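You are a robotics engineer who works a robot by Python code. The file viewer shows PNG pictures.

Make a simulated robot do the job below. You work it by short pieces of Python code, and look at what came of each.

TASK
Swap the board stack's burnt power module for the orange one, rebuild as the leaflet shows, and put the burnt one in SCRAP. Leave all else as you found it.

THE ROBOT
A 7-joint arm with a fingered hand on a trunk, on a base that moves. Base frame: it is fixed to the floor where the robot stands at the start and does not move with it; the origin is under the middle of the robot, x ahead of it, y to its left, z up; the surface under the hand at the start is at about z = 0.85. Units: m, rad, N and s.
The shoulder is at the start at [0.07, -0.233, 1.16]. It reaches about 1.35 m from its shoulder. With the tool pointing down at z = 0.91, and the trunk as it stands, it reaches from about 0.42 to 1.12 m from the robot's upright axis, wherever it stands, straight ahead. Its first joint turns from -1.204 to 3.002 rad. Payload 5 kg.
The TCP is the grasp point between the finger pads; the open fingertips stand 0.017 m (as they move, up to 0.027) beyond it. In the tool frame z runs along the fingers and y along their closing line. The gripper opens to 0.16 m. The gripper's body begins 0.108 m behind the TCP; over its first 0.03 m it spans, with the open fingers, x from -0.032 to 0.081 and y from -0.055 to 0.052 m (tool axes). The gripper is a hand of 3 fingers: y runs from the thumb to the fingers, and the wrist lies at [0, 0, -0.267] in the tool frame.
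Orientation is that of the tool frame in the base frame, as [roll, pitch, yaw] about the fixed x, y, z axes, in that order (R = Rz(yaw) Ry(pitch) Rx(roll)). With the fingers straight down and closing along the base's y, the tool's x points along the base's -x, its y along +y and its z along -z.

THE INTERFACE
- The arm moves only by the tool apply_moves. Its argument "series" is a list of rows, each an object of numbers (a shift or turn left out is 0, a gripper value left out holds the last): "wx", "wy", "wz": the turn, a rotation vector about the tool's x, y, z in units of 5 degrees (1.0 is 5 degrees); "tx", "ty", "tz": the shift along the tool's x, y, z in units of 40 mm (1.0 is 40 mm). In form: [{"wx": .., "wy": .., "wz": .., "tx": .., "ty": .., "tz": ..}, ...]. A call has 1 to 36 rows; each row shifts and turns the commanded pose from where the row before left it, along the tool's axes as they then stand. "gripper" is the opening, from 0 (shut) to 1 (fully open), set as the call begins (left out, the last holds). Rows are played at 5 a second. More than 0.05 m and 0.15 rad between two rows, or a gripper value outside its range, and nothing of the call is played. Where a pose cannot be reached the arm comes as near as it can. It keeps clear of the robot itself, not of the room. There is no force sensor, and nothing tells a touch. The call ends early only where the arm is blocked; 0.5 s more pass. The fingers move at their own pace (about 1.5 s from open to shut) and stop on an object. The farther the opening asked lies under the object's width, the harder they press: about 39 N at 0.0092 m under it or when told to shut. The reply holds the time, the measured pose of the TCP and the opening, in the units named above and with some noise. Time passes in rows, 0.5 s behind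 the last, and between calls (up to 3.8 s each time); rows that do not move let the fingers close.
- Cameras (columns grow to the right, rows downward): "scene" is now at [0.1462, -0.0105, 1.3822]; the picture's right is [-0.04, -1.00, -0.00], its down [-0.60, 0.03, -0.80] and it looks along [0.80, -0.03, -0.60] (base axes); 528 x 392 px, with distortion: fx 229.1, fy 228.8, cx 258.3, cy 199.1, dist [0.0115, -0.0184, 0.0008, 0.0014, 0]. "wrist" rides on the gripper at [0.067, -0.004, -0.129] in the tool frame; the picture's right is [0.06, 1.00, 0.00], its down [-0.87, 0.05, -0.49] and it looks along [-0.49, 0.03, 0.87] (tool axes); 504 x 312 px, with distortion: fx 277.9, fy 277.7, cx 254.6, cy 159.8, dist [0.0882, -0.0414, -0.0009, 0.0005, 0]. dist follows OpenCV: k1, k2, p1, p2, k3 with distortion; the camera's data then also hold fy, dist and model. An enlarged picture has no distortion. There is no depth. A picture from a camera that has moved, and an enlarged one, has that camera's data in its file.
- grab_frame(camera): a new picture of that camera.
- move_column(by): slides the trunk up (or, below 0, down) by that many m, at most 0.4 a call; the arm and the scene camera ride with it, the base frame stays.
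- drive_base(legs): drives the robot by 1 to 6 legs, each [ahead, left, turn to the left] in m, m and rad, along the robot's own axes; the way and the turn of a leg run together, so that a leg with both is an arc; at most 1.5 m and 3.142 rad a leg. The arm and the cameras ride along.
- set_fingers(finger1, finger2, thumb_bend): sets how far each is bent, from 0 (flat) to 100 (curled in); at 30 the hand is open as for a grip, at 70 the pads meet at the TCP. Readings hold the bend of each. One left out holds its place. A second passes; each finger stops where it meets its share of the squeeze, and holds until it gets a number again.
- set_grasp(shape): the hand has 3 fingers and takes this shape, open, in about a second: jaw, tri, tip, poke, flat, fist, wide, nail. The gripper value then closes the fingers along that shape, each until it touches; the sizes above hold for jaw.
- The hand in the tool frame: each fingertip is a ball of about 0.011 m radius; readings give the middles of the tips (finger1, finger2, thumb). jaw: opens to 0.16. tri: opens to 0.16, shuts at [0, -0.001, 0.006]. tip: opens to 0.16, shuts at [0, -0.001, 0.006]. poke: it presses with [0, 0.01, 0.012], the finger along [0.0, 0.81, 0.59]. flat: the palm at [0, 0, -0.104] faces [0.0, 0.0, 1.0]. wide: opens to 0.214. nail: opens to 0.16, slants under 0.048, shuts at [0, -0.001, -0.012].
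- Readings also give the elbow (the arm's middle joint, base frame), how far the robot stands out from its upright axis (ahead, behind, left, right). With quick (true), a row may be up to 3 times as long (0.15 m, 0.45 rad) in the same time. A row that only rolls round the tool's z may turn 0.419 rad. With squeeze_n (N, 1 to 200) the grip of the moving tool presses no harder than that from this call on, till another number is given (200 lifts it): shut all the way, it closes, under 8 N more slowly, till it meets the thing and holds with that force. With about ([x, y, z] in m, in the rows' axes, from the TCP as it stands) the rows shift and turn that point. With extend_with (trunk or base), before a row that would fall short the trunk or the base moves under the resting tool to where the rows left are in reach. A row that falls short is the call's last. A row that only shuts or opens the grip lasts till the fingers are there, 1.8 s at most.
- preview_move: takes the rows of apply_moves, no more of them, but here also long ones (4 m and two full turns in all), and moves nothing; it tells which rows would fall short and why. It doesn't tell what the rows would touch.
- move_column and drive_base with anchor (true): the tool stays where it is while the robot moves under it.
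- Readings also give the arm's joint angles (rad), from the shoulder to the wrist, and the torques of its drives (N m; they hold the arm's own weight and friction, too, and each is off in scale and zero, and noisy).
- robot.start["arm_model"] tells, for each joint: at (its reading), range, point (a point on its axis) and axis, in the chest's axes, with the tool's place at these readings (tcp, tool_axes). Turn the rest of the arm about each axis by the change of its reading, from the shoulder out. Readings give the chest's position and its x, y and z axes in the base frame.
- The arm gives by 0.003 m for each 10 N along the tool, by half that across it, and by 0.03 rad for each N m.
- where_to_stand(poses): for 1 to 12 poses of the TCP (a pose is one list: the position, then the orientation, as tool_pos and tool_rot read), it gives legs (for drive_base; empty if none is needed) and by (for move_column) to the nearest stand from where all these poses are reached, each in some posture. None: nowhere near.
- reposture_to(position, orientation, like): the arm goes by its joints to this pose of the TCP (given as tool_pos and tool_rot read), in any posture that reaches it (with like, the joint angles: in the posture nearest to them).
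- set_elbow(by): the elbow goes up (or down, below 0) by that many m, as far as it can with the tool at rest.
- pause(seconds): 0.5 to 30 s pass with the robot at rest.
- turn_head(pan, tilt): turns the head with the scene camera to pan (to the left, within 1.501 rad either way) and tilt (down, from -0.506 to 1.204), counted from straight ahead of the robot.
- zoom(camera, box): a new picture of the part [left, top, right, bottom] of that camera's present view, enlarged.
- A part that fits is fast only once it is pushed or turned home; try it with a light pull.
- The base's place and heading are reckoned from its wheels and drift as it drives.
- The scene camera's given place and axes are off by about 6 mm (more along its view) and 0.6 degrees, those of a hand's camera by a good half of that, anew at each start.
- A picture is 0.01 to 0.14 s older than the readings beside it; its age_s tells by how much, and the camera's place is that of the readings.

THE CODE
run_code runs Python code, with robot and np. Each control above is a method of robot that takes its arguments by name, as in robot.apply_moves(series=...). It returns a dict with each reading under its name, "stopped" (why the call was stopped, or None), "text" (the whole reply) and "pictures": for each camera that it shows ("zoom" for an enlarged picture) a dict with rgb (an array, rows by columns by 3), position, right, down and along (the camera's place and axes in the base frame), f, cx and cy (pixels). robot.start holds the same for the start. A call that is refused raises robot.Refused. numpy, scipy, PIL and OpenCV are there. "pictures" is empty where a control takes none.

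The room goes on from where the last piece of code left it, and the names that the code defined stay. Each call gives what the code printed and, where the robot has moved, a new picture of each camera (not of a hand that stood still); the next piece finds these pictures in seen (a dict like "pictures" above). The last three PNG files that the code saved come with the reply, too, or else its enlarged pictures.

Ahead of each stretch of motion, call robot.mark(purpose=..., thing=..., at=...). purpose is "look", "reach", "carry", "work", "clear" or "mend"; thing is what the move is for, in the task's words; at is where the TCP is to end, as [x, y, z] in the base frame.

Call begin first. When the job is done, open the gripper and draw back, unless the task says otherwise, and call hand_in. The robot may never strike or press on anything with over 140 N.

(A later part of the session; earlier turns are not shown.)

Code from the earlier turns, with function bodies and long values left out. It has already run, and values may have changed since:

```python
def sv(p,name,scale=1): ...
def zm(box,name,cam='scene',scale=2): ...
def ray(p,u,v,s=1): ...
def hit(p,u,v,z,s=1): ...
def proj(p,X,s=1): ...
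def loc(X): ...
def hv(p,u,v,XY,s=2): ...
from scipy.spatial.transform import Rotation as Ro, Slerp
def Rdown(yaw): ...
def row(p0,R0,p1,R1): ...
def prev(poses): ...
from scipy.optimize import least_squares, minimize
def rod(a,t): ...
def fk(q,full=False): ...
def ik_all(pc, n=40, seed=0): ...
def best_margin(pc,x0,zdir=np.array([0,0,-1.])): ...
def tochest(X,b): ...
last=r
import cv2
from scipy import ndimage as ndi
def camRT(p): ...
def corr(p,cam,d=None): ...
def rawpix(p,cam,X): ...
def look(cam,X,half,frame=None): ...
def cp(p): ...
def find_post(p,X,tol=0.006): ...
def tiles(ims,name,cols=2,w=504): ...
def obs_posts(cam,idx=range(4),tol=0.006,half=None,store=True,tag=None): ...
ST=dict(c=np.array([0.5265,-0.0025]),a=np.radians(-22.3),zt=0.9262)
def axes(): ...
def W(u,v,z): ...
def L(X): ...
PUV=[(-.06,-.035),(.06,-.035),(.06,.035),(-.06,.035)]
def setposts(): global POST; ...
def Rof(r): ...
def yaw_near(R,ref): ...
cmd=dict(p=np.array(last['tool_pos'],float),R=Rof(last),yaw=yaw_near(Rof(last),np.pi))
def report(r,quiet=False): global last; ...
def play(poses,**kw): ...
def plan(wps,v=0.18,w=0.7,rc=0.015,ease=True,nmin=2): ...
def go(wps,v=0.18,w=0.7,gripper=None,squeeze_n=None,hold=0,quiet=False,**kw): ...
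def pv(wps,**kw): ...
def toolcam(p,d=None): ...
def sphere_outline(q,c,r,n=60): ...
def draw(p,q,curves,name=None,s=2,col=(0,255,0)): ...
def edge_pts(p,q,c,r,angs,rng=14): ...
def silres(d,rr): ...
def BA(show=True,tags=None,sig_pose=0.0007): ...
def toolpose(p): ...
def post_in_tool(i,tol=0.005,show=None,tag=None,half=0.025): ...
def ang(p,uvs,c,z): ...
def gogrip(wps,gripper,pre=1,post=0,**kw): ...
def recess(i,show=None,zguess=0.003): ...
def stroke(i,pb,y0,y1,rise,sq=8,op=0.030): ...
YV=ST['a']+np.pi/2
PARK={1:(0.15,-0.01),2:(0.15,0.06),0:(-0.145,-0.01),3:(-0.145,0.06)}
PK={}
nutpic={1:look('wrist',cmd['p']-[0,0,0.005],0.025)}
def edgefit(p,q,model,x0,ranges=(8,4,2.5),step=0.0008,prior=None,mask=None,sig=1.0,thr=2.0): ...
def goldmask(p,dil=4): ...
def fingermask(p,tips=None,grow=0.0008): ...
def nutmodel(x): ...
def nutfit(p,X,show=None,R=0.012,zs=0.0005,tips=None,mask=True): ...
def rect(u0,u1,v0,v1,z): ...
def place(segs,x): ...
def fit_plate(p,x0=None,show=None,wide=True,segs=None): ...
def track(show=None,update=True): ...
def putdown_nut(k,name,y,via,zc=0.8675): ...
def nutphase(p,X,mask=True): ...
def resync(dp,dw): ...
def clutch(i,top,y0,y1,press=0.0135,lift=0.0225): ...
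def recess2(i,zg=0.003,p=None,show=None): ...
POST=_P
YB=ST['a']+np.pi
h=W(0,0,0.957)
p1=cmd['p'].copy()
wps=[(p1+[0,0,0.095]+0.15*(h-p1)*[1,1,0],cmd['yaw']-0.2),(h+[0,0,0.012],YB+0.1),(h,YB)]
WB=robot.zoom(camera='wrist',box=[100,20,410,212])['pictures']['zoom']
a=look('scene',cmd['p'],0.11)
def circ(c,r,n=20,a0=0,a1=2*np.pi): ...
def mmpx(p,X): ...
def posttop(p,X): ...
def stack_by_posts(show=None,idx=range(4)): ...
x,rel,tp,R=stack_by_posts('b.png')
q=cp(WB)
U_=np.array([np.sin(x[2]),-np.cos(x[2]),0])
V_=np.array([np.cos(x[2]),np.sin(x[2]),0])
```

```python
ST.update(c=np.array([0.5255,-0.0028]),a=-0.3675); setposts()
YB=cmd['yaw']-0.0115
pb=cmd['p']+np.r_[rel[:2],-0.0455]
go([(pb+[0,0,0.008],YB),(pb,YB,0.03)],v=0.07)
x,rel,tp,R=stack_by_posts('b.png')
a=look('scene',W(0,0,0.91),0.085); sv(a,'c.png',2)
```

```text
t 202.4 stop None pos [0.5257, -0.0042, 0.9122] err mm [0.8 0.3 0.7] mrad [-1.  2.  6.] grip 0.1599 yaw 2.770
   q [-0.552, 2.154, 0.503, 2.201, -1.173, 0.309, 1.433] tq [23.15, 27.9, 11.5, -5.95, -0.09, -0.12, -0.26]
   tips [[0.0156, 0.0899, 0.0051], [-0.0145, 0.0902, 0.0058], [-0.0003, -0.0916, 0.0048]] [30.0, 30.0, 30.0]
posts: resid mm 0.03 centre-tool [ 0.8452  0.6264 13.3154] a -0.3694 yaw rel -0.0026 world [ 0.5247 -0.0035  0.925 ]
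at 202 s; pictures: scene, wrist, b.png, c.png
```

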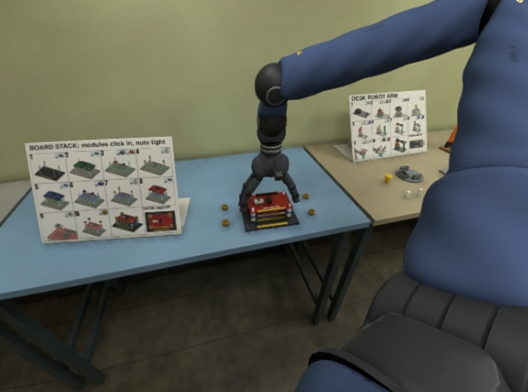

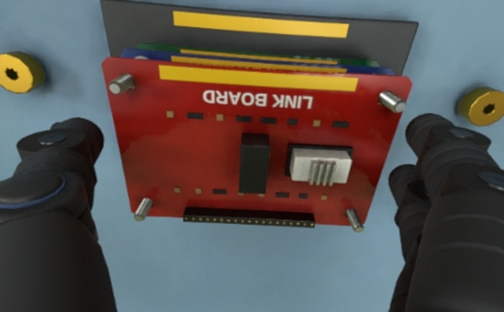

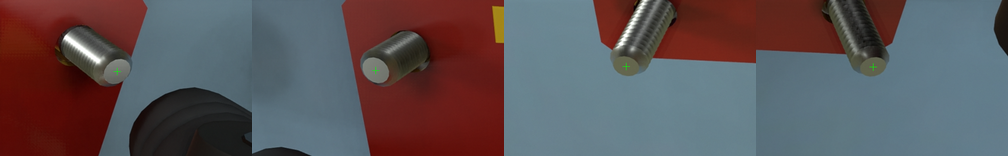

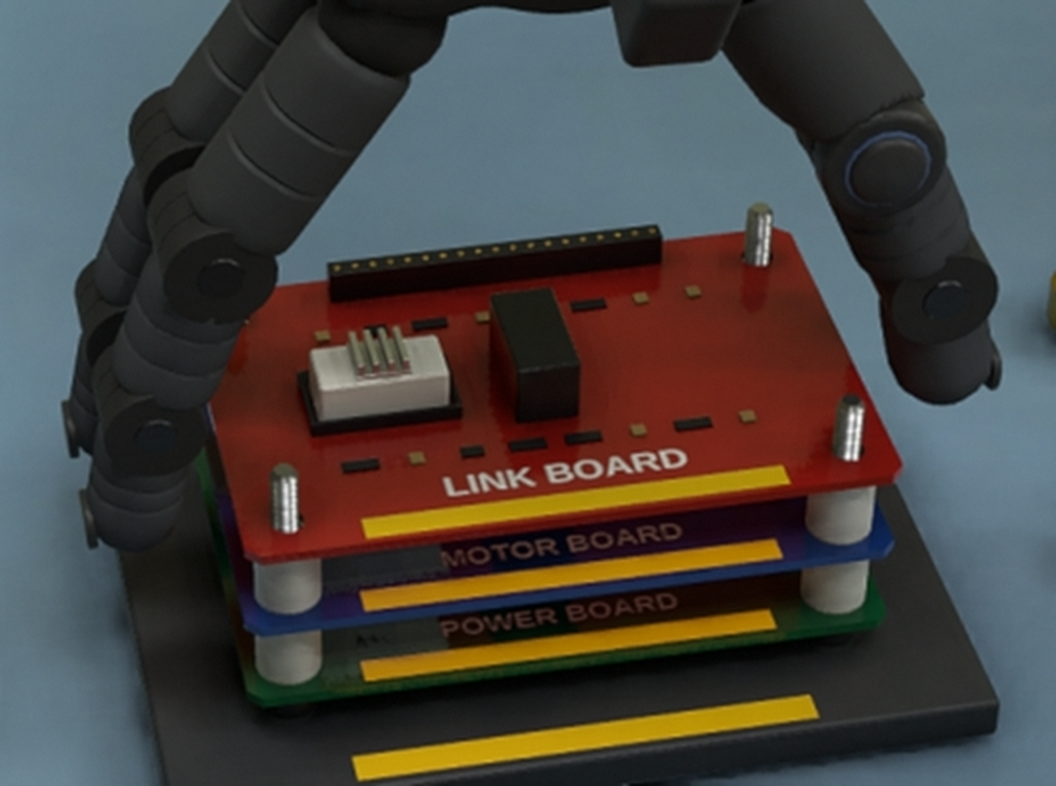

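```python
def boardsegs(s=(0.0454,-0.0432,-0.0369)):
    return [((-.07,-.041,0),(-.07,.041,0)),((.07,-.041,0),(.07,.041,0)),((-.066,.045,0),(-.044,.045,0)),((.044,.045,0),(.066,.045,0))]+rect(-s[0],s[0],s[1],s[2],0)
def place6(segs,x):
    a=x[2]; M=np.array([[np.sin(a),np.cos(a),0],[-np.cos(a),np.sin(a),0],[0,0,1]])@Ro.from_rotvec([x[4],x[5],0]).as_matrix()
    return np.array(segs)@M.T+[x[0],x[1],x[3]]
BS=boardsegs()
def wide_pic(box=(85,0,425,211)):
    p=robot.zoom(camera='wrist',box=list(box))['pictures']['zoom']; p['cam']='wrist'; return p
def fit_board(x0,show=None,p=None,box=(85,30,425,241),segs=None,tilt=0.03,rng=(2.5,1.5,0.9,0.6)):
    """x0 = cx, cy, a, z of the top face (picture's world frame); returns pose and pose against the tool"""
    p=p or wide_pic(box); q=cp(p); mm=mmpx(p,[x0[0],x0[1],x0[3]]); segs=segs or BS
    m=fingermask(p,grow=0.001) if p['cam']=='wrist' else None
    x,res,n=edgefit(p,q,lambda y:place6(segs,y),np.r_[x0[:4],0,0],ranges=[k*mm for k in rng],step=0.0015,sig=0.7,prior=lambda y:list(y[4:6]/tilt),mask=m)
    if show: draw(p,q,[list(s) for s in place6(segs,x)],show)
    tp,R=toolpose(p) if p['cam']=='wrist' else (np.array(last['tool_pos']),Rof(last)); rel=np.r_[x[:2],x[3]]-tp; yr=(x[2]-np.arctan2(R[1,0],R[0,0])+np.pi/2)%np.pi-np.pi/2
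    print('board: fit %.2f n %d'%(res,n),'centre-tool',rel*1000,'in tool',R.T@rel*1000,'yaw rel %.4f'%yr,'tilt about u,v mrad',x[4:6]*1000)
    return x,rel,yr
p=wide_pic((85,30,425,241)); q=cp(p); mm=mmpx(p,W(0,0,0.912))
r=edgefit(p,q,lambda y:place(boardsegs(y[4:7]),y[:4]),np.r_[x[:3],x[3]-0.0145,0.0454,-0.0432,-0.0369],ranges=[k*mm for k in (2,1.2,0.8)],step=0.0015,sig=0.7); print(r, r[0][3]-x[3]); BS=boardsegs(r[0][4:7])
xb,relb,yr=fit_board(np.r_[x[:3],x[3]-0.0145],None,p)
pb=cmd['p']+np.r_[relb[:2],0]
play([(pb,cmd['yaw'])]*2,quiet=True)
gogrip([],gripper=0.0,squeeze_n=8,post=2)
x,rel,tp,R=stack_by_posts()
xb,relb,yr=fit_board(np.r_[x[:3],x[3]-0.0145],'a.png')
a=look('scene',W(0,0,0.91),0.085); sv(a,'c.png',2)
```

```text
(array([ 0.5251, -0.0042, -0.3658,  0.9106,  0.0452, -0.0438, -0.0376]), 0.23737434823536133, 251) -0.014406423142685365
board: fit 0.18 n 252 centre-tool [ 1.2418 -0.1042 -1.1072] in tool [-1.1956  0.3478  1.1084] yaw rel 0.0011 tilt about u,v mrad [0.4578 0.5251]
t 204.9 stop None pos [0.5271, -0.0047, 0.9126] err mm [ 1.  -0.1  1.1] mrad [-3. -0.  7.] grip 0.1343 yaw 2.770
   q [-0.555, 2.159, 0.503, 2.197, -1.171, 0.311, 1.433] tq [23.19, 28.31, 10.89, -6.37, -1.0, -0.16, -0.21]
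   tips [[0.0142, 0.0773, 0.0058], [-0.0152, 0.0768, 0.006], [-0.0001, -0.0819, 0.0045]] [37.0, 37.0, 36.0]
posts: resid mm 0.07 centre-tool [-0.9322  0.1765 12.9003] a -0.3698 yaw rel -0.0035 world [ 0.5245 -0.0027  0.9245]
board: fit 0.18 n 202 centre-tool [-0.8332 -0.8836 -1.2476] in tool [ 0.4605 -1.1238  1.2476] yaw rel -0.0025 tilt about u,v mrad [-1.5277  7.5428]
at 205 s; pictures: scene, wrist, a.png, c.png
```

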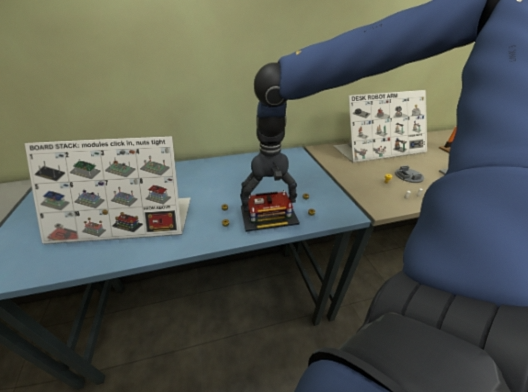

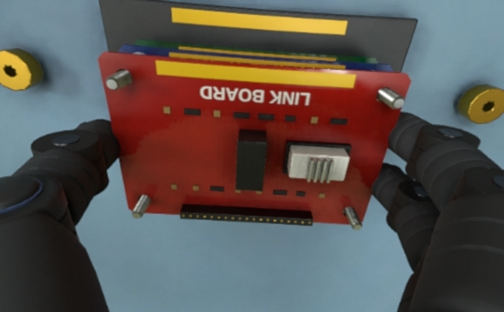

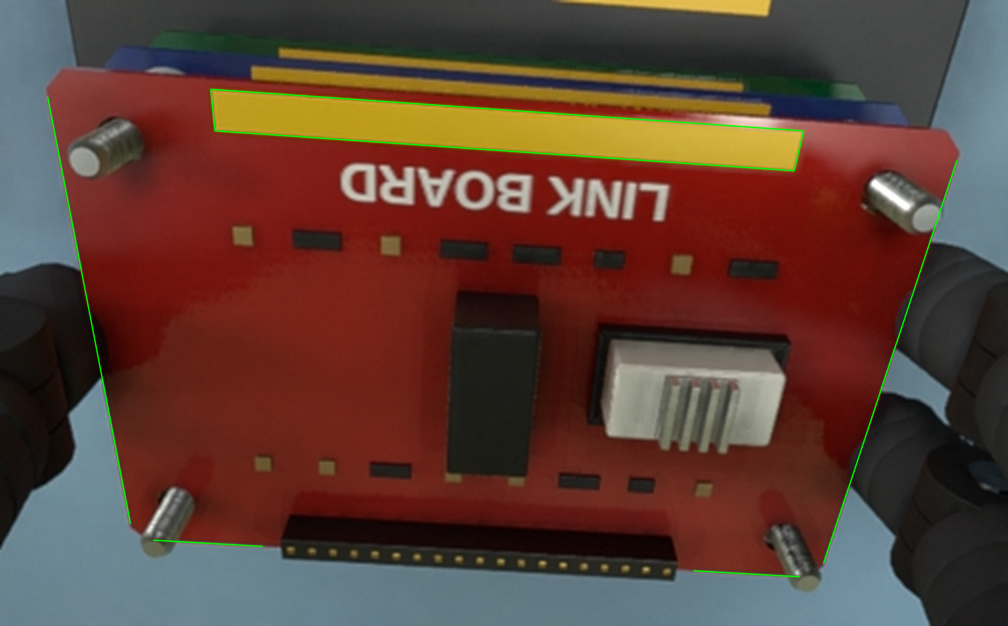

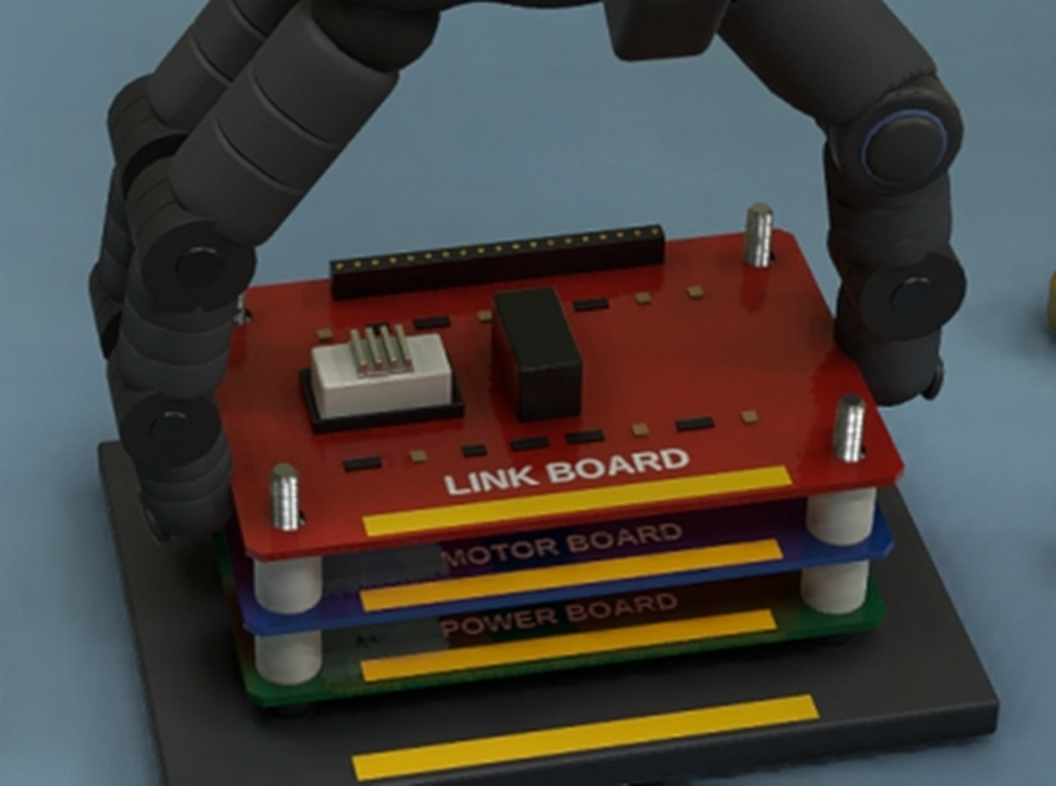

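```python
NUT={}
for k in range(4):
    g=np.r_[PK[k][0][:2],0.8652]
    c1,_,r1,n1=nutfit(nutpic[k],g,R=0.0118,zs=0.00002)
    tp,_=toolpose(nutpic[k]); p=look('scene',g,0.03); c2,_,r2,n2=nutfit(p,g,R=0.0118,zs=0.00002)
    print(k,g,'wrist',c1,n1,'(vs tool',(c1-tp)*1000,') scene',c2,n2); NUT[k]=np.r_[(c1[:2]+c2[:2])/2,0.8652]
mid=(NUT[0]+NUT[3])/2; dl=NUT[3]-NUT[0]; print(mid,np.linalg.norm(dl),np.arctan2(dl[1],dl[0]))
robot.mark(purpose='carry',thing='red link board',at=[float(mid[0]),float(mid[1]),0.869])
pb=cmd['p']+np.r_[(rel-relb)[:2]*0.9,0]
go([(pb+[0,0,0.002],cmd['yaw'],0.01),(pb+[0,0,0.028],cmd['yaw'],0.03)])
tp=np.array(last['tool_pos'])
xb,relb,yr=fit_board(np.r_[(tp+relb)[:2],xb[2],tp[2]+relb[2]],'a.png')
a=look('scene',W(0,0,0.915),0.085); sv(a,'c.png',2)
```

```text
0 [0.564  0.1422 0.8652] wrist [0.5616 0.1425 0.8652] 93 (vs tool [-0.7701  0.7412 -4.0134] ) scene [0.5621 0.1426 0.8652] 82
1 [ 0.4535 -0.1355  0.8652] wrist [ 0.4525 -0.135   0.8652] 87 (vs tool [ 0.3861 -0.2247 -4.922 ] ) scene [ 0.4525 -0.1346  0.8652] 90
2 [ 0.5319 -0.1779  0.8652] wrist [ 0.5309 -0.1784  0.8652] 69 (vs tool [ 0.8794 -0.6277 -4.1072] ) scene [ 0.5315 -0.1777  0.8652] 76
3 [0.6363 0.1098 0.8652] wrist [0.6352 0.111  0.8652] 112 (vs tool [-0.3395  0.007  -5.0811] ) scene [0.6365 0.1101 0.8652] 71
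[0.5989 0.1266 0.8652] 0.08060871842924416 -0.4082483905639679
t 207.0 stop None pos [0.5267, -0.0038, 0.94] err mm [ 0.7 -0.1  0.5] mrad [ 1. -0.  8.] grip 0.133 yaw 2.770
   q [-0.515, 2.159, 0.522, 2.192, -1.206, 0.356, 1.424] tq [24.19, 30.33, 11.8, -7.14, -0.11, -0.14, -0.22]
   tips [[0.0156, 0.0761, 0.006], [-0.0153, 0.076, 0.0064], [-0.0001, -0.0819, 0.0045]] [37.0, 37.0, 36.0]
board: fit 0.18 n 202 centre-tool [-0.9737 -1.2874 -1.2556] in tool [ 0.4462 -1.5532  1.2532] yaw rel -0.0023 tilt about u,v mrad [-3.7095 17.0507]
at 207 s; pictures: scene, wrist, a.png, c.png
```

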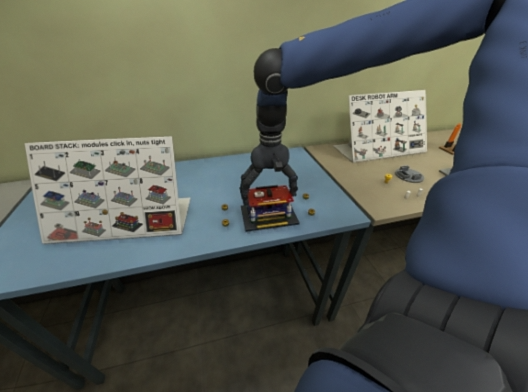

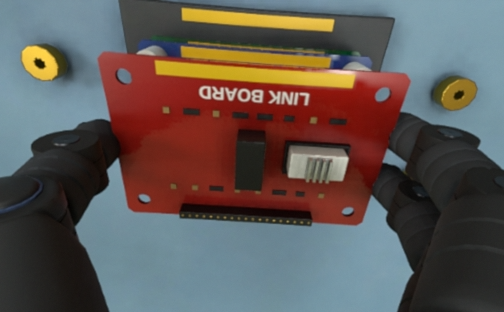

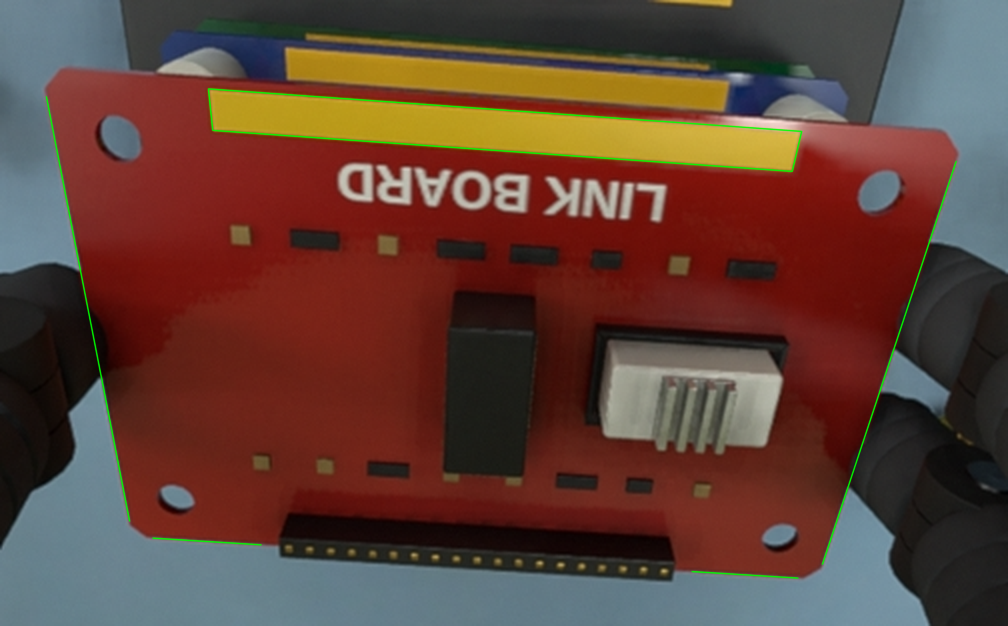

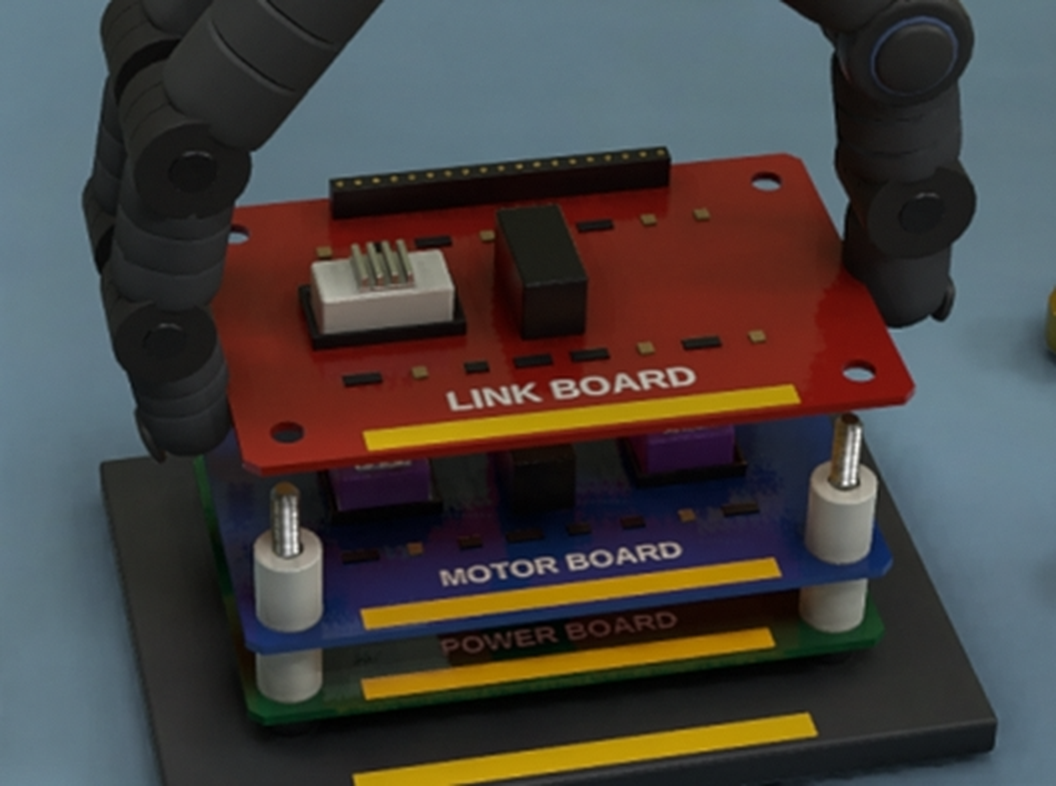

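```python
def Rz(t): return Ro.from_rotvec([0,0,t]).as_matrix()
def park_pose(i,j,turn,relb,yr,yoff=0.0):
    mid=(NUT[i]+NUT[j])/2; dl=NUT[j]-NUT[i]; ab=np.arctan2(dl[1],dl[0])+turn
    y=cmd['yaw']+((ab-(cmd['yaw']+yoff+yr-np.pi)+np.pi)%(2*np.pi)-np.pi)
    c=mid-0.0012*np.array([np.cos(ab),np.sin(ab),0])+[0,0,0.002]
    return c-Rz(y-cmd['yaw'])@relb,y,ab
pk,y,ab=park_pose(0,3,np.pi/2,relb,yr,0.007); print(pk,y,ab); pk=pk+[0,0,-0.0009]
p1=cmd['p'].copy()
wps=[(np.r_[p1[:2],0.962],cmd['yaw'],0.08),(np.r_[pk[:2],0.958],y),(pk+[0,0,0.012],y,0.1),(pk+[0,0,0.004],y,0.02)]
pv(wps,w=1.0,v=0.12); go(wps,w=1.0,v=0.12)
tp=np.array(last['tool_pos'])
xb,relb2,yr2=fit_board(np.r_[(tp+Rz(np.pi/2)@relb)[:2],ab,tp[2]+relb[2]],'a.png')
a=look('scene',cmd['p'],0.085); sv(a,'c.png',2)
tpw,_=toolpose(seen['wrist']) if False else (None,None)
print('board centre',xb[[0,1,3]],'wanted',(NUT[0]+NUT[3])/2,ab,xb[2])
```

```text
[0.5971 0.1265 0.8685] 4.299427000594665 1.1625479362309288
16 every row is in reach
t 210.5 stop None pos [0.5962, 0.1269, 0.8742] err mm [-0.9  0.4  2.6] mrad [1. 0. 1.] grip 0.1329 yaw 4.299
   q [-0.834, 2.393, 0.702, 2.093, -1.047, 0.29, 0.106] tq [32.9, 15.65, 11.7, -5.64, -0.1, -0.14, -0.19]
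   tips [[0.0156, 0.0761, 0.006], [-0.0153, 0.076, 0.0064], [-0.0001, -0.0819, 0.0045]] [37.0, 37.0, 36.0]
board: fit 0.23 n 196 centre-tool [ 1.2919 -1.0235 -1.1876] in tool [ 0.4168 -1.5965  1.1851] yaw rel -0.0029 tilt about u,v mrad [-6.0303 17.4611]
board centre [0.5984 0.1264 0.8719] wanted [0.5989 0.1266 0.8652] 1.1625479362309288 1.1536375374679035
at 210 s; pictures: scene, wrist, a.png, c.png
```

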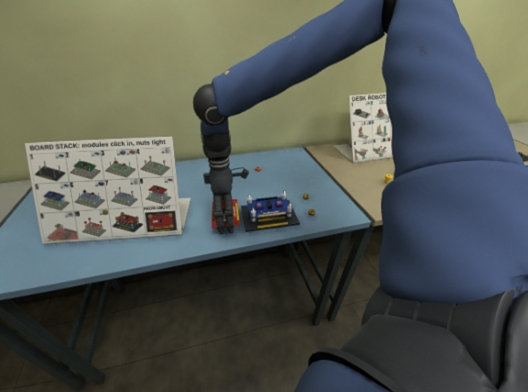

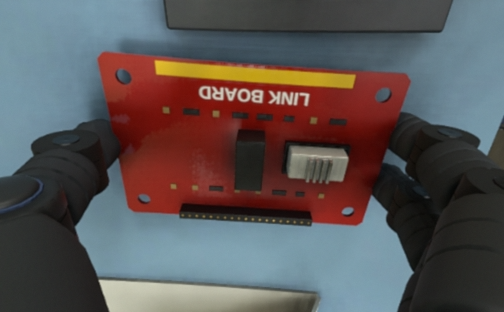

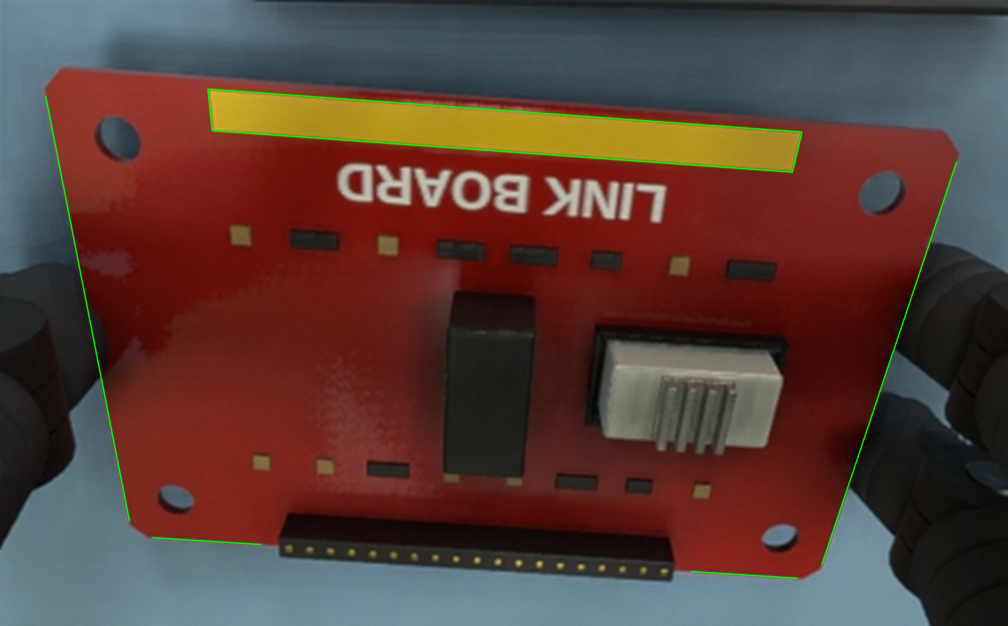

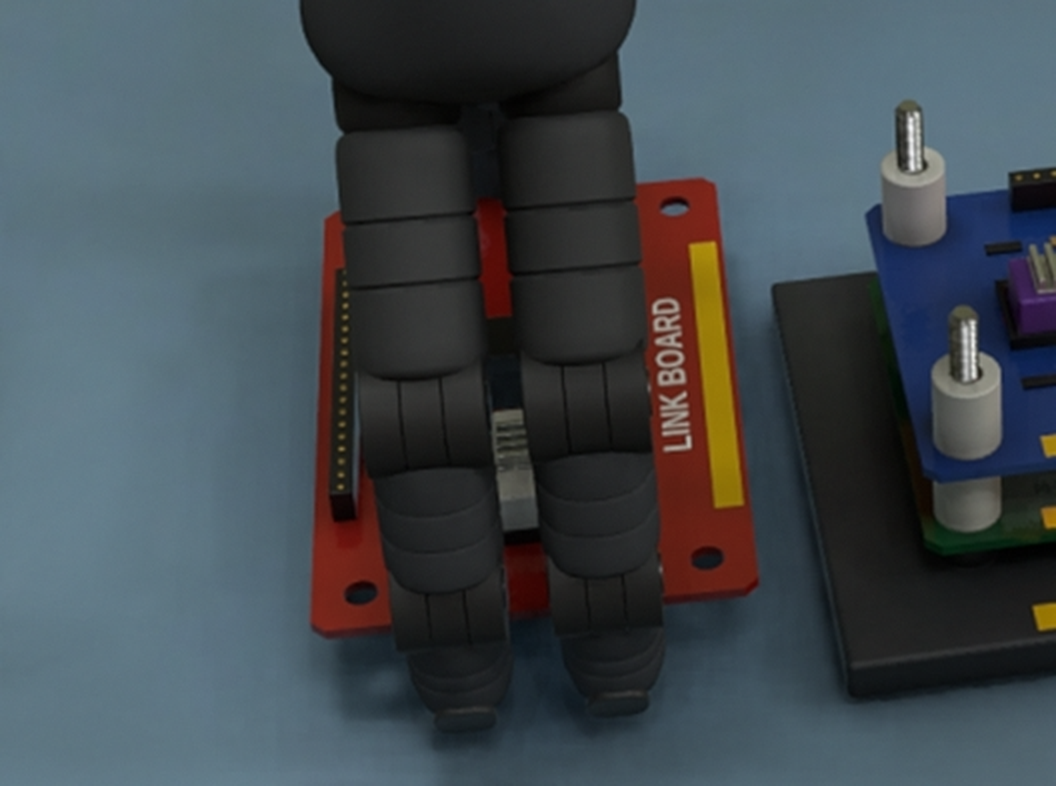

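```python
go([(cmd['p']+[0,0,-0.0057],cmd['yaw'])],v=0.012)
tp=np.array(last['tool_pos']); xb,relb2,yr2=fit_board(np.r_[xb[:3],0.8672])
robot.mark(purpose='clear',thing='red link board',at=[float(x) for x in cmd['p']+[0,0,0.09]])
gogrip([],gripper=1.0)
xb,relb2,yr2=fit_board(np.r_[xb[:3],0.8672],'a.png'); REDPARK=(cmd['p'].copy(),cmd['yaw'],xb.copy(),relb2.copy())
a=look('scene',cmd['p'],0.085); sv(a,'c.png',2)
```

```text
t 211.5 stop None pos [0.5971, 0.1277, 0.8683] err mm [-0.   1.2  2.4] mrad [-0. -5.  1.] grip 0.1329 yaw 4.299
   q [-0.841, 2.393, 0.698, 2.094, -1.04, 0.278, 0.106] tq [32.28, 16.27, 10.6, -5.47, -0.34, -0.16, -0.14]
   tips [[0.0156, 0.0761, 0.006], [-0.0153, 0.076, 0.0064], [-0.0001, -0.0819, 0.0045]] [37.0, 37.0, 36.0]
board: fit 0.22 n 203 centre-tool [ 1.2438 -0.9194 -0.5056] in tool [ 0.3436 -1.5073  0.5078] yaw rel -0.0022 tilt about u,v mrad [-0.9356  7.7457]
t 212.7 stop None pos [0.5975, 0.1257, 0.867] err mm [ 0.4 -0.8  1.1] mrad [ 4. -1. -0.] grip 0.1597 yaw 4.299
   q [-0.843, 2.393, 0.698, 2.093, -1.04, 0.281, 0.106] tq [33.44, 15.74, 11.73, -5.87, -0.17, -0.05, -0.22]
   tips [[0.0151, 0.0909, 0.0058], [-0.0149, 0.0912, 0.0065], [0.0005, -0.092, 0.0047]] [30.0, 30.0, 30.0]
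board: fit 0.21 n 261 centre-tool [ 1.1489 -0.8035 -0.0225] in tool [ 0.2754 -1.3748  0.0195] yaw rel -0.0018 tilt about u,v mrad [-1.4945  0.1054]
at 213 s; pictures: scene, wrist, a.png, c.png
```

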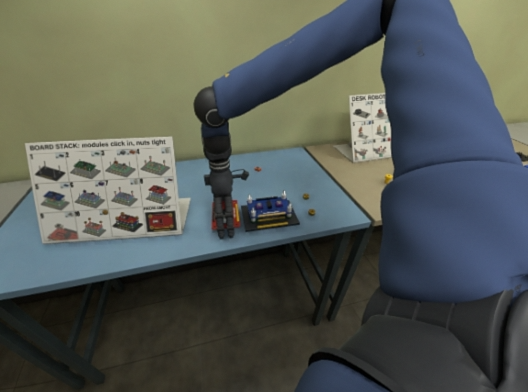

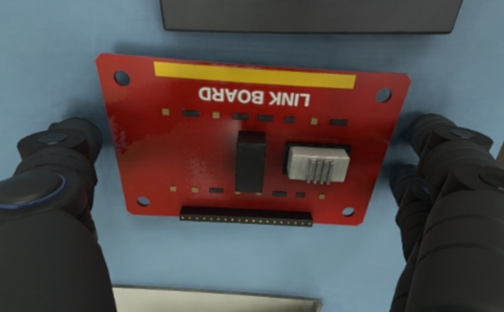

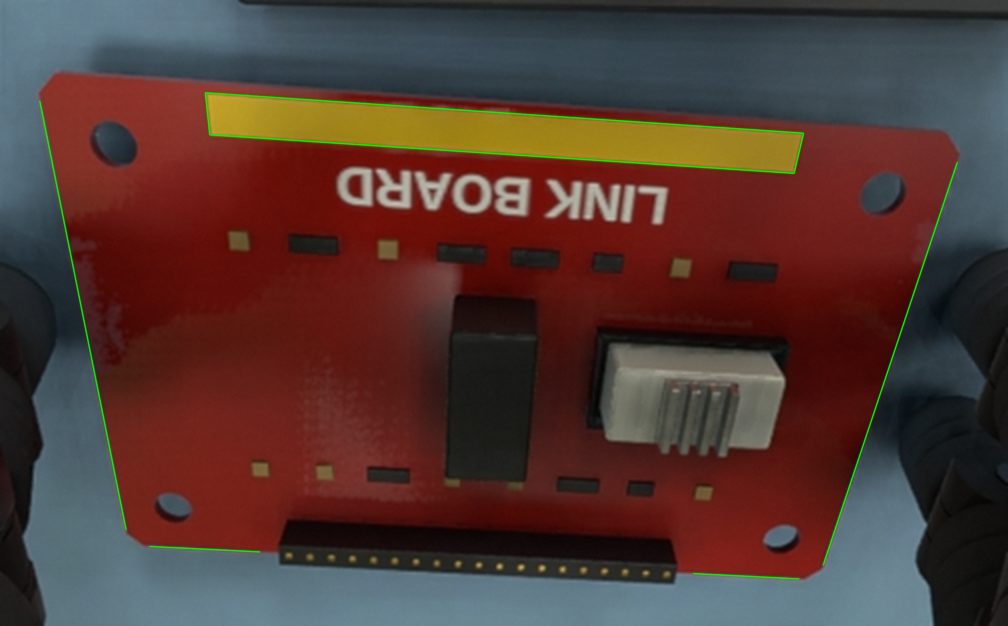

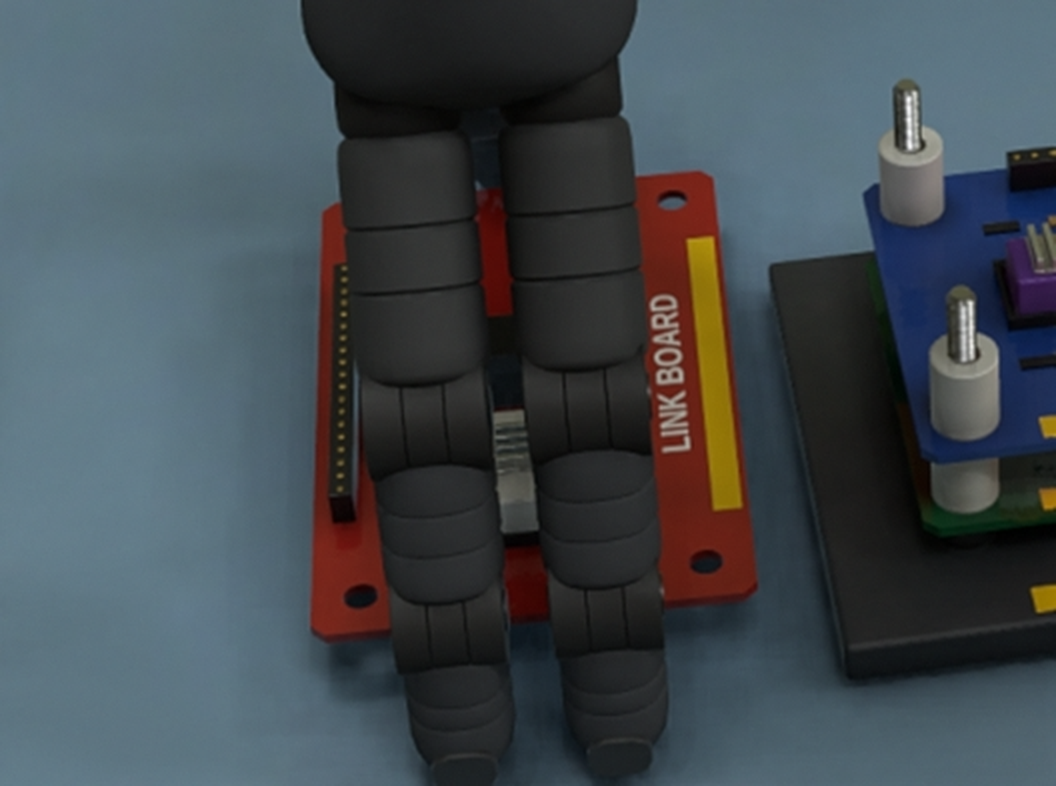

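```python
h=W(0,0,0.950); p1=cmd['p'].copy()
robot.mark(purpose='reach',thing='blue motor board',at=[float(x) for x in W(0,0,0.8936)])
wps=[(p1+[0,0,0.03],cmd['yaw'],0.08),(np.r_[p1[:2],0.958],cmd['yaw']),(h+[0,0,0.008],YB+0.05),(h,YB)]
pv(wps,w=1.3); go(wps,w=1.3)
x,rel,tp,R=stack_by_posts()
xb,relb,yr=fit_board(np.r_[x[:3],x[3]-0.0345],'a.png',box=(110,10,400,190))
fr=robot.grab_frame(camera='wrist')['pictures']['wrist']
SP=[look('wrist',POST[i]-[0,0,0.012],0.016,fr) for i in range(4)]; tiles([p['rgb'] for p in SP],'b.png')
```

```text
11 every row is in reach
t 215.6 stop None pos [0.5256, -0.0018, 0.9531] err mm [0.1 1.  3.1] mrad [-6. -4.  1.] grip 0.1597 yaw 2.770
   q [-0.499, 2.161, 0.534, 2.194, -1.225, 0.37, 1.429] tq [22.93, 29.0, 12.07, -7.48, -0.09, -0.01, -0.24]
   tips [[0.0151, 0.0909, 0.0058], [-0.0149, 0.0912, 0.0065], [0.0005, -0.092, 0.0047]] [30.0, 30.0, 30.0]
posts: resid mm 0.05 centre-tool [ -0.09    -0.8549 -25.2548] a -0.3686 yaw rel 0.0010 world [ 0.5265 -0.0019  0.9261]
board: fit 0.23 n 253 centre-tool [ -0.0546  -1.3233 -59.2013] in tool [-0.1005 -1.1656 59.2045] yaw rel -0.0017 tilt about u,v mrad [-2.5034  3.1434]
at 216 s; pictures: scene, wrist, a.png, b.png
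```

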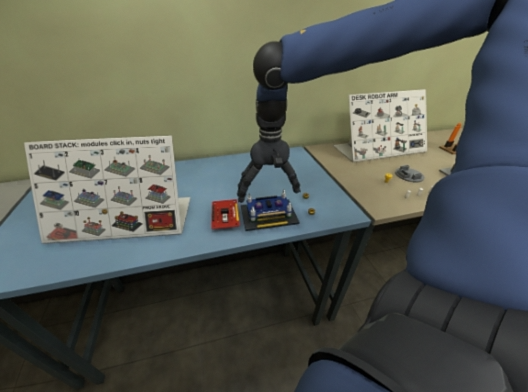

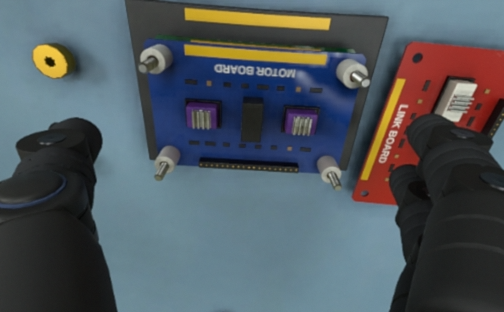

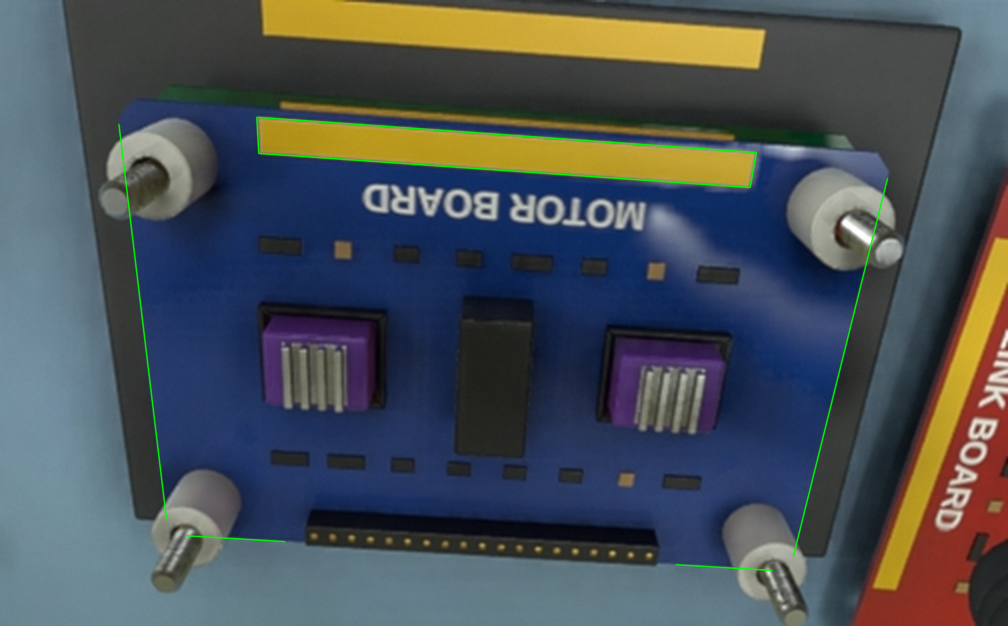

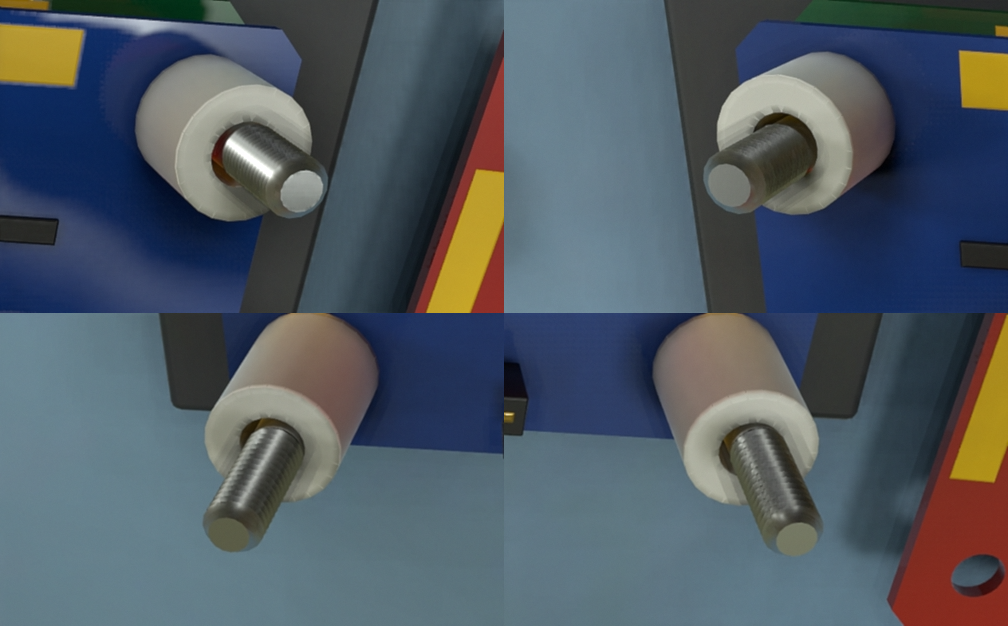

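```python
def whitemask(p,dil=3):
    im=cv2.GaussianBlur(p['rgb'].astype(np.float32),(0,0),1.0); mx=im.max(2); mn=im.min(2)
    return ndi.binary_dilation(((mx-mn)<0.16*mx)&(mn>110),iterations=dil)
def spacer_fit(p,X,show=False):
    q=cp(p); mm=mmpx(p,X)
    x,res,n=edgefit(p,q,lambda y:circ(np.r_[y,X[2]],0.00685,28),X[:2],ranges=[k*mm for k in (1.2,0.7,0.4,0.3)],step=0.0005)
    im=draw(p,q,[[s[0] for s in circ(np.r_[x,X[2]],0.00685,28)],[s[0] for s in circ(np.r_[x,X[2]],0.0036,20)]],None,1)
    return x,n,im
ims=[]
for i in range(4):
    P=place([np.r_[PUV[i],0]],x)[0]; c,n,im=spacer_fit(SP[i],P-[0,0,0.0165]); ims.append(im); dd=c-P[:2]
    U_,V_=axes(); print(i,n,'spacer-post (u,v) mm',dd@U_[:2]*1000,dd@V_[:2]*1000)
tiles(ims,'a.png')
print('board-post',(relb-rel)[:2]@U_[:2]*1000,(relb-rel)[:2]@V_[:2]*1000)
pb=cmd['p']+np.r_[rel[:2],relb[2]+0.0020]; YB=cmd['yaw']-0.001
go([(pb+[0,0,0.010],YB),(pb,YB,0.03)],v=0.07)
x,rel,tp,R=stack_by_posts()
xb,relb,yr=fit_board(np.r_[x[:3],x[3]-0.0345],'b.png')
```

```text
0 34 spacer-post (u,v) mm 0.7861752855768837 0.19761380000097084
1 37 spacer-post (u,v) mm -0.31281648128906975 -0.8533374271726392
2 41 spacer-post (u,v) mm 0.15826883734027986 -0.6852548972201811
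3 39 spacer-post (u,v) mm 0.6868006317394771 -0.0709192498965923
board-post 0.4243836147930672 0.20127272826969833
t 217.3 stop None pos [0.5254, -0.0038, 0.8933] err mm [-0.  -0.1  0.5] mrad [-3.  1.  4.] grip 0.1597 yaw 2.769
   q [-0.585, 2.154, 0.504, 2.201, -1.159, 0.279, 1.44] tq [24.26, 27.14, 11.64, -5.22, -0.17, -0.12, -0.23]
   tips [[0.0151, 0.0909, 0.0058], [-0.0149, 0.0912, 0.0065], [0.0005, -0.092, 0.0047]] [30.0, 30.0, 30.0]
posts: resid mm 0.05 centre-tool [-0.3819  0.2396 32.1619] a -0.3685 yaw rel 0.0003 world [ 0.5255 -0.0029  0.9259]
board: fit 0.20 n 223 centre-tool [-0.5489  0.4361  0.1   ] in tool [ 0.6692  0.2087 -0.1006] yaw rel -0.0001 tilt about u,v mrad [ 1.8633 15.4029]
at 217 s; pictures: scene, wrist, a.png, b.png
```

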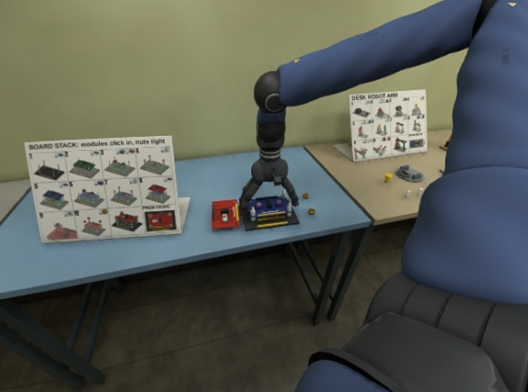

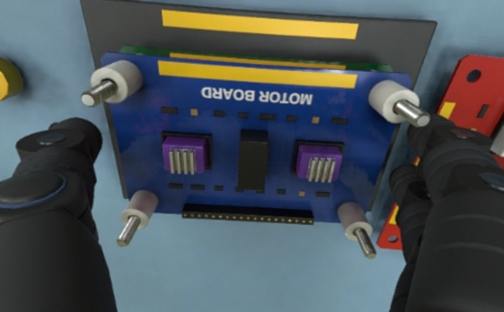

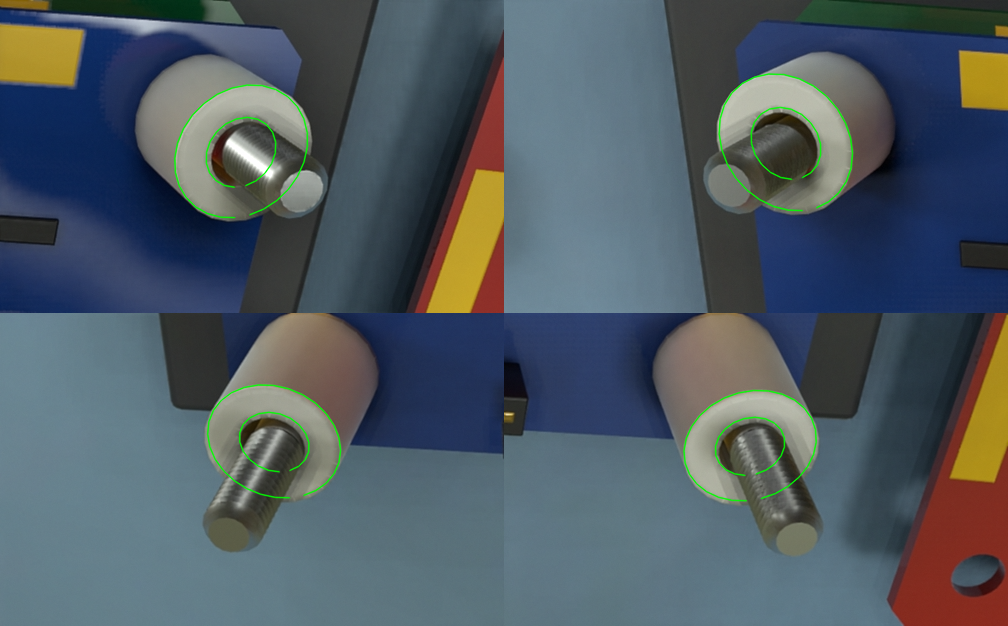

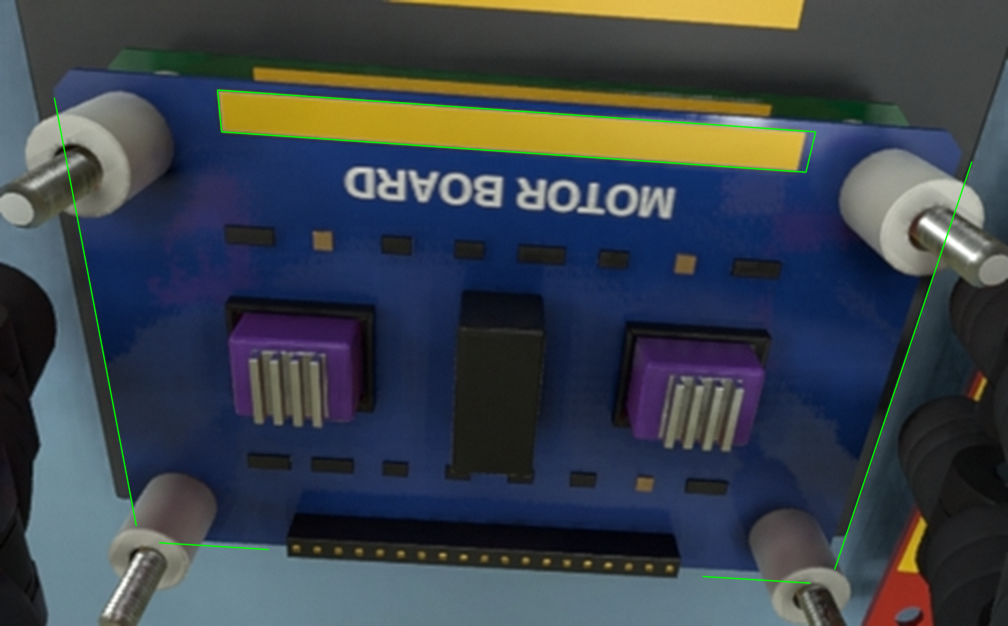

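```python
def chroma(p):
    im=cv2.GaussianBlur(p['rgb'].astype(np.float32),(0,0),0.6); c=im/(im.sum(2,keepdims=True)+30)*255; q=dict(p); q['rgb']=np.clip(c*1.5,0,255); return q
BSB=[((-.07,-.020,0),(-.07,.034,0)),((.07,-.020,0),(.07,.034,0)),((-.055,.045,0),(-.044,.045,0)),((.044,.045,0),(.055,.045,0))]+BS[4:]
def fit_blue(x0,show=None,box=(85,30,425,241),rng=(1.8,1.2,0.8,0.6),tilt=0.02):
    p=wide_pic(box); x,rel,yr=fit_board(x0,None,chroma(p),segs=BSB,rng=rng,tilt=tilt)
    if show: draw(p,cp(p),[list(s) for s in place6(BSB,x)],show)
    return x,rel,yr
xb,relb,yr=fit_blue(np.r_[x[:3],x[3]-0.0345])
pb=cmd['p']+np.r_[relb[:2]-0.0008*U_[:2]*0,-0.0007]
play([(pb,cmd['yaw'])]*2,quiet=True)
gogrip([],gripper=0.0,squeeze_n=7,post=3)
x,rel,tp,R=stack_by_posts()
xb,relb,yr=fit_blue(np.r_[x[:3],x[3]-0.0345],'a.png')
print('board-post',(relb-rel)[:2]@U_[:2]*1000,(relb-rel)[:2]@V_[:2]*1000)
```

```text
board: fit 0.57 n 191 centre-tool [-0.3986 -0.1124 -1.7724] in tool [ 0.3316 -0.2442  1.773 ] yaw rel -0.0049 tilt about u,v mrad [-11.6149   0.8814]
t 219.8 stop None pos [0.5245, -0.0028, 0.8926] err mm [-0.5  1.   0.5] mrad [-3.  1.  4.] grip 0.1357 yaw 2.769
   q [-0.586, 2.154, 0.503, 2.203, -1.159, 0.278, 1.442] tq [24.32, 27.39, 11.51, -5.39, -0.47, -0.15, -0.18]
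   tips [[0.0151, 0.0772, 0.0054], [-0.0154, 0.0776, 0.0067], [0.0005, -0.0806, 0.0057]] [37.0, 36.0, 36.0]
posts: resid mm 0.05 centre-tool [ 0.259   0.0266 32.8884] a -0.3683 yaw rel 0.0009 world [ 0.5242 -0.0029  0.9259]
board: fit 0.54 n 146 centre-tool [ 0.0796 -0.9344 -1.0299] in tool [-0.4111 -0.8391  1.0331] yaw rel 0.0005 tilt about u,v mrad [-10.2619   0.2703]
board-post 0.9612783005023768 0.17783759307551264
at 220 s; pictures: scene, wrist, a.png
```

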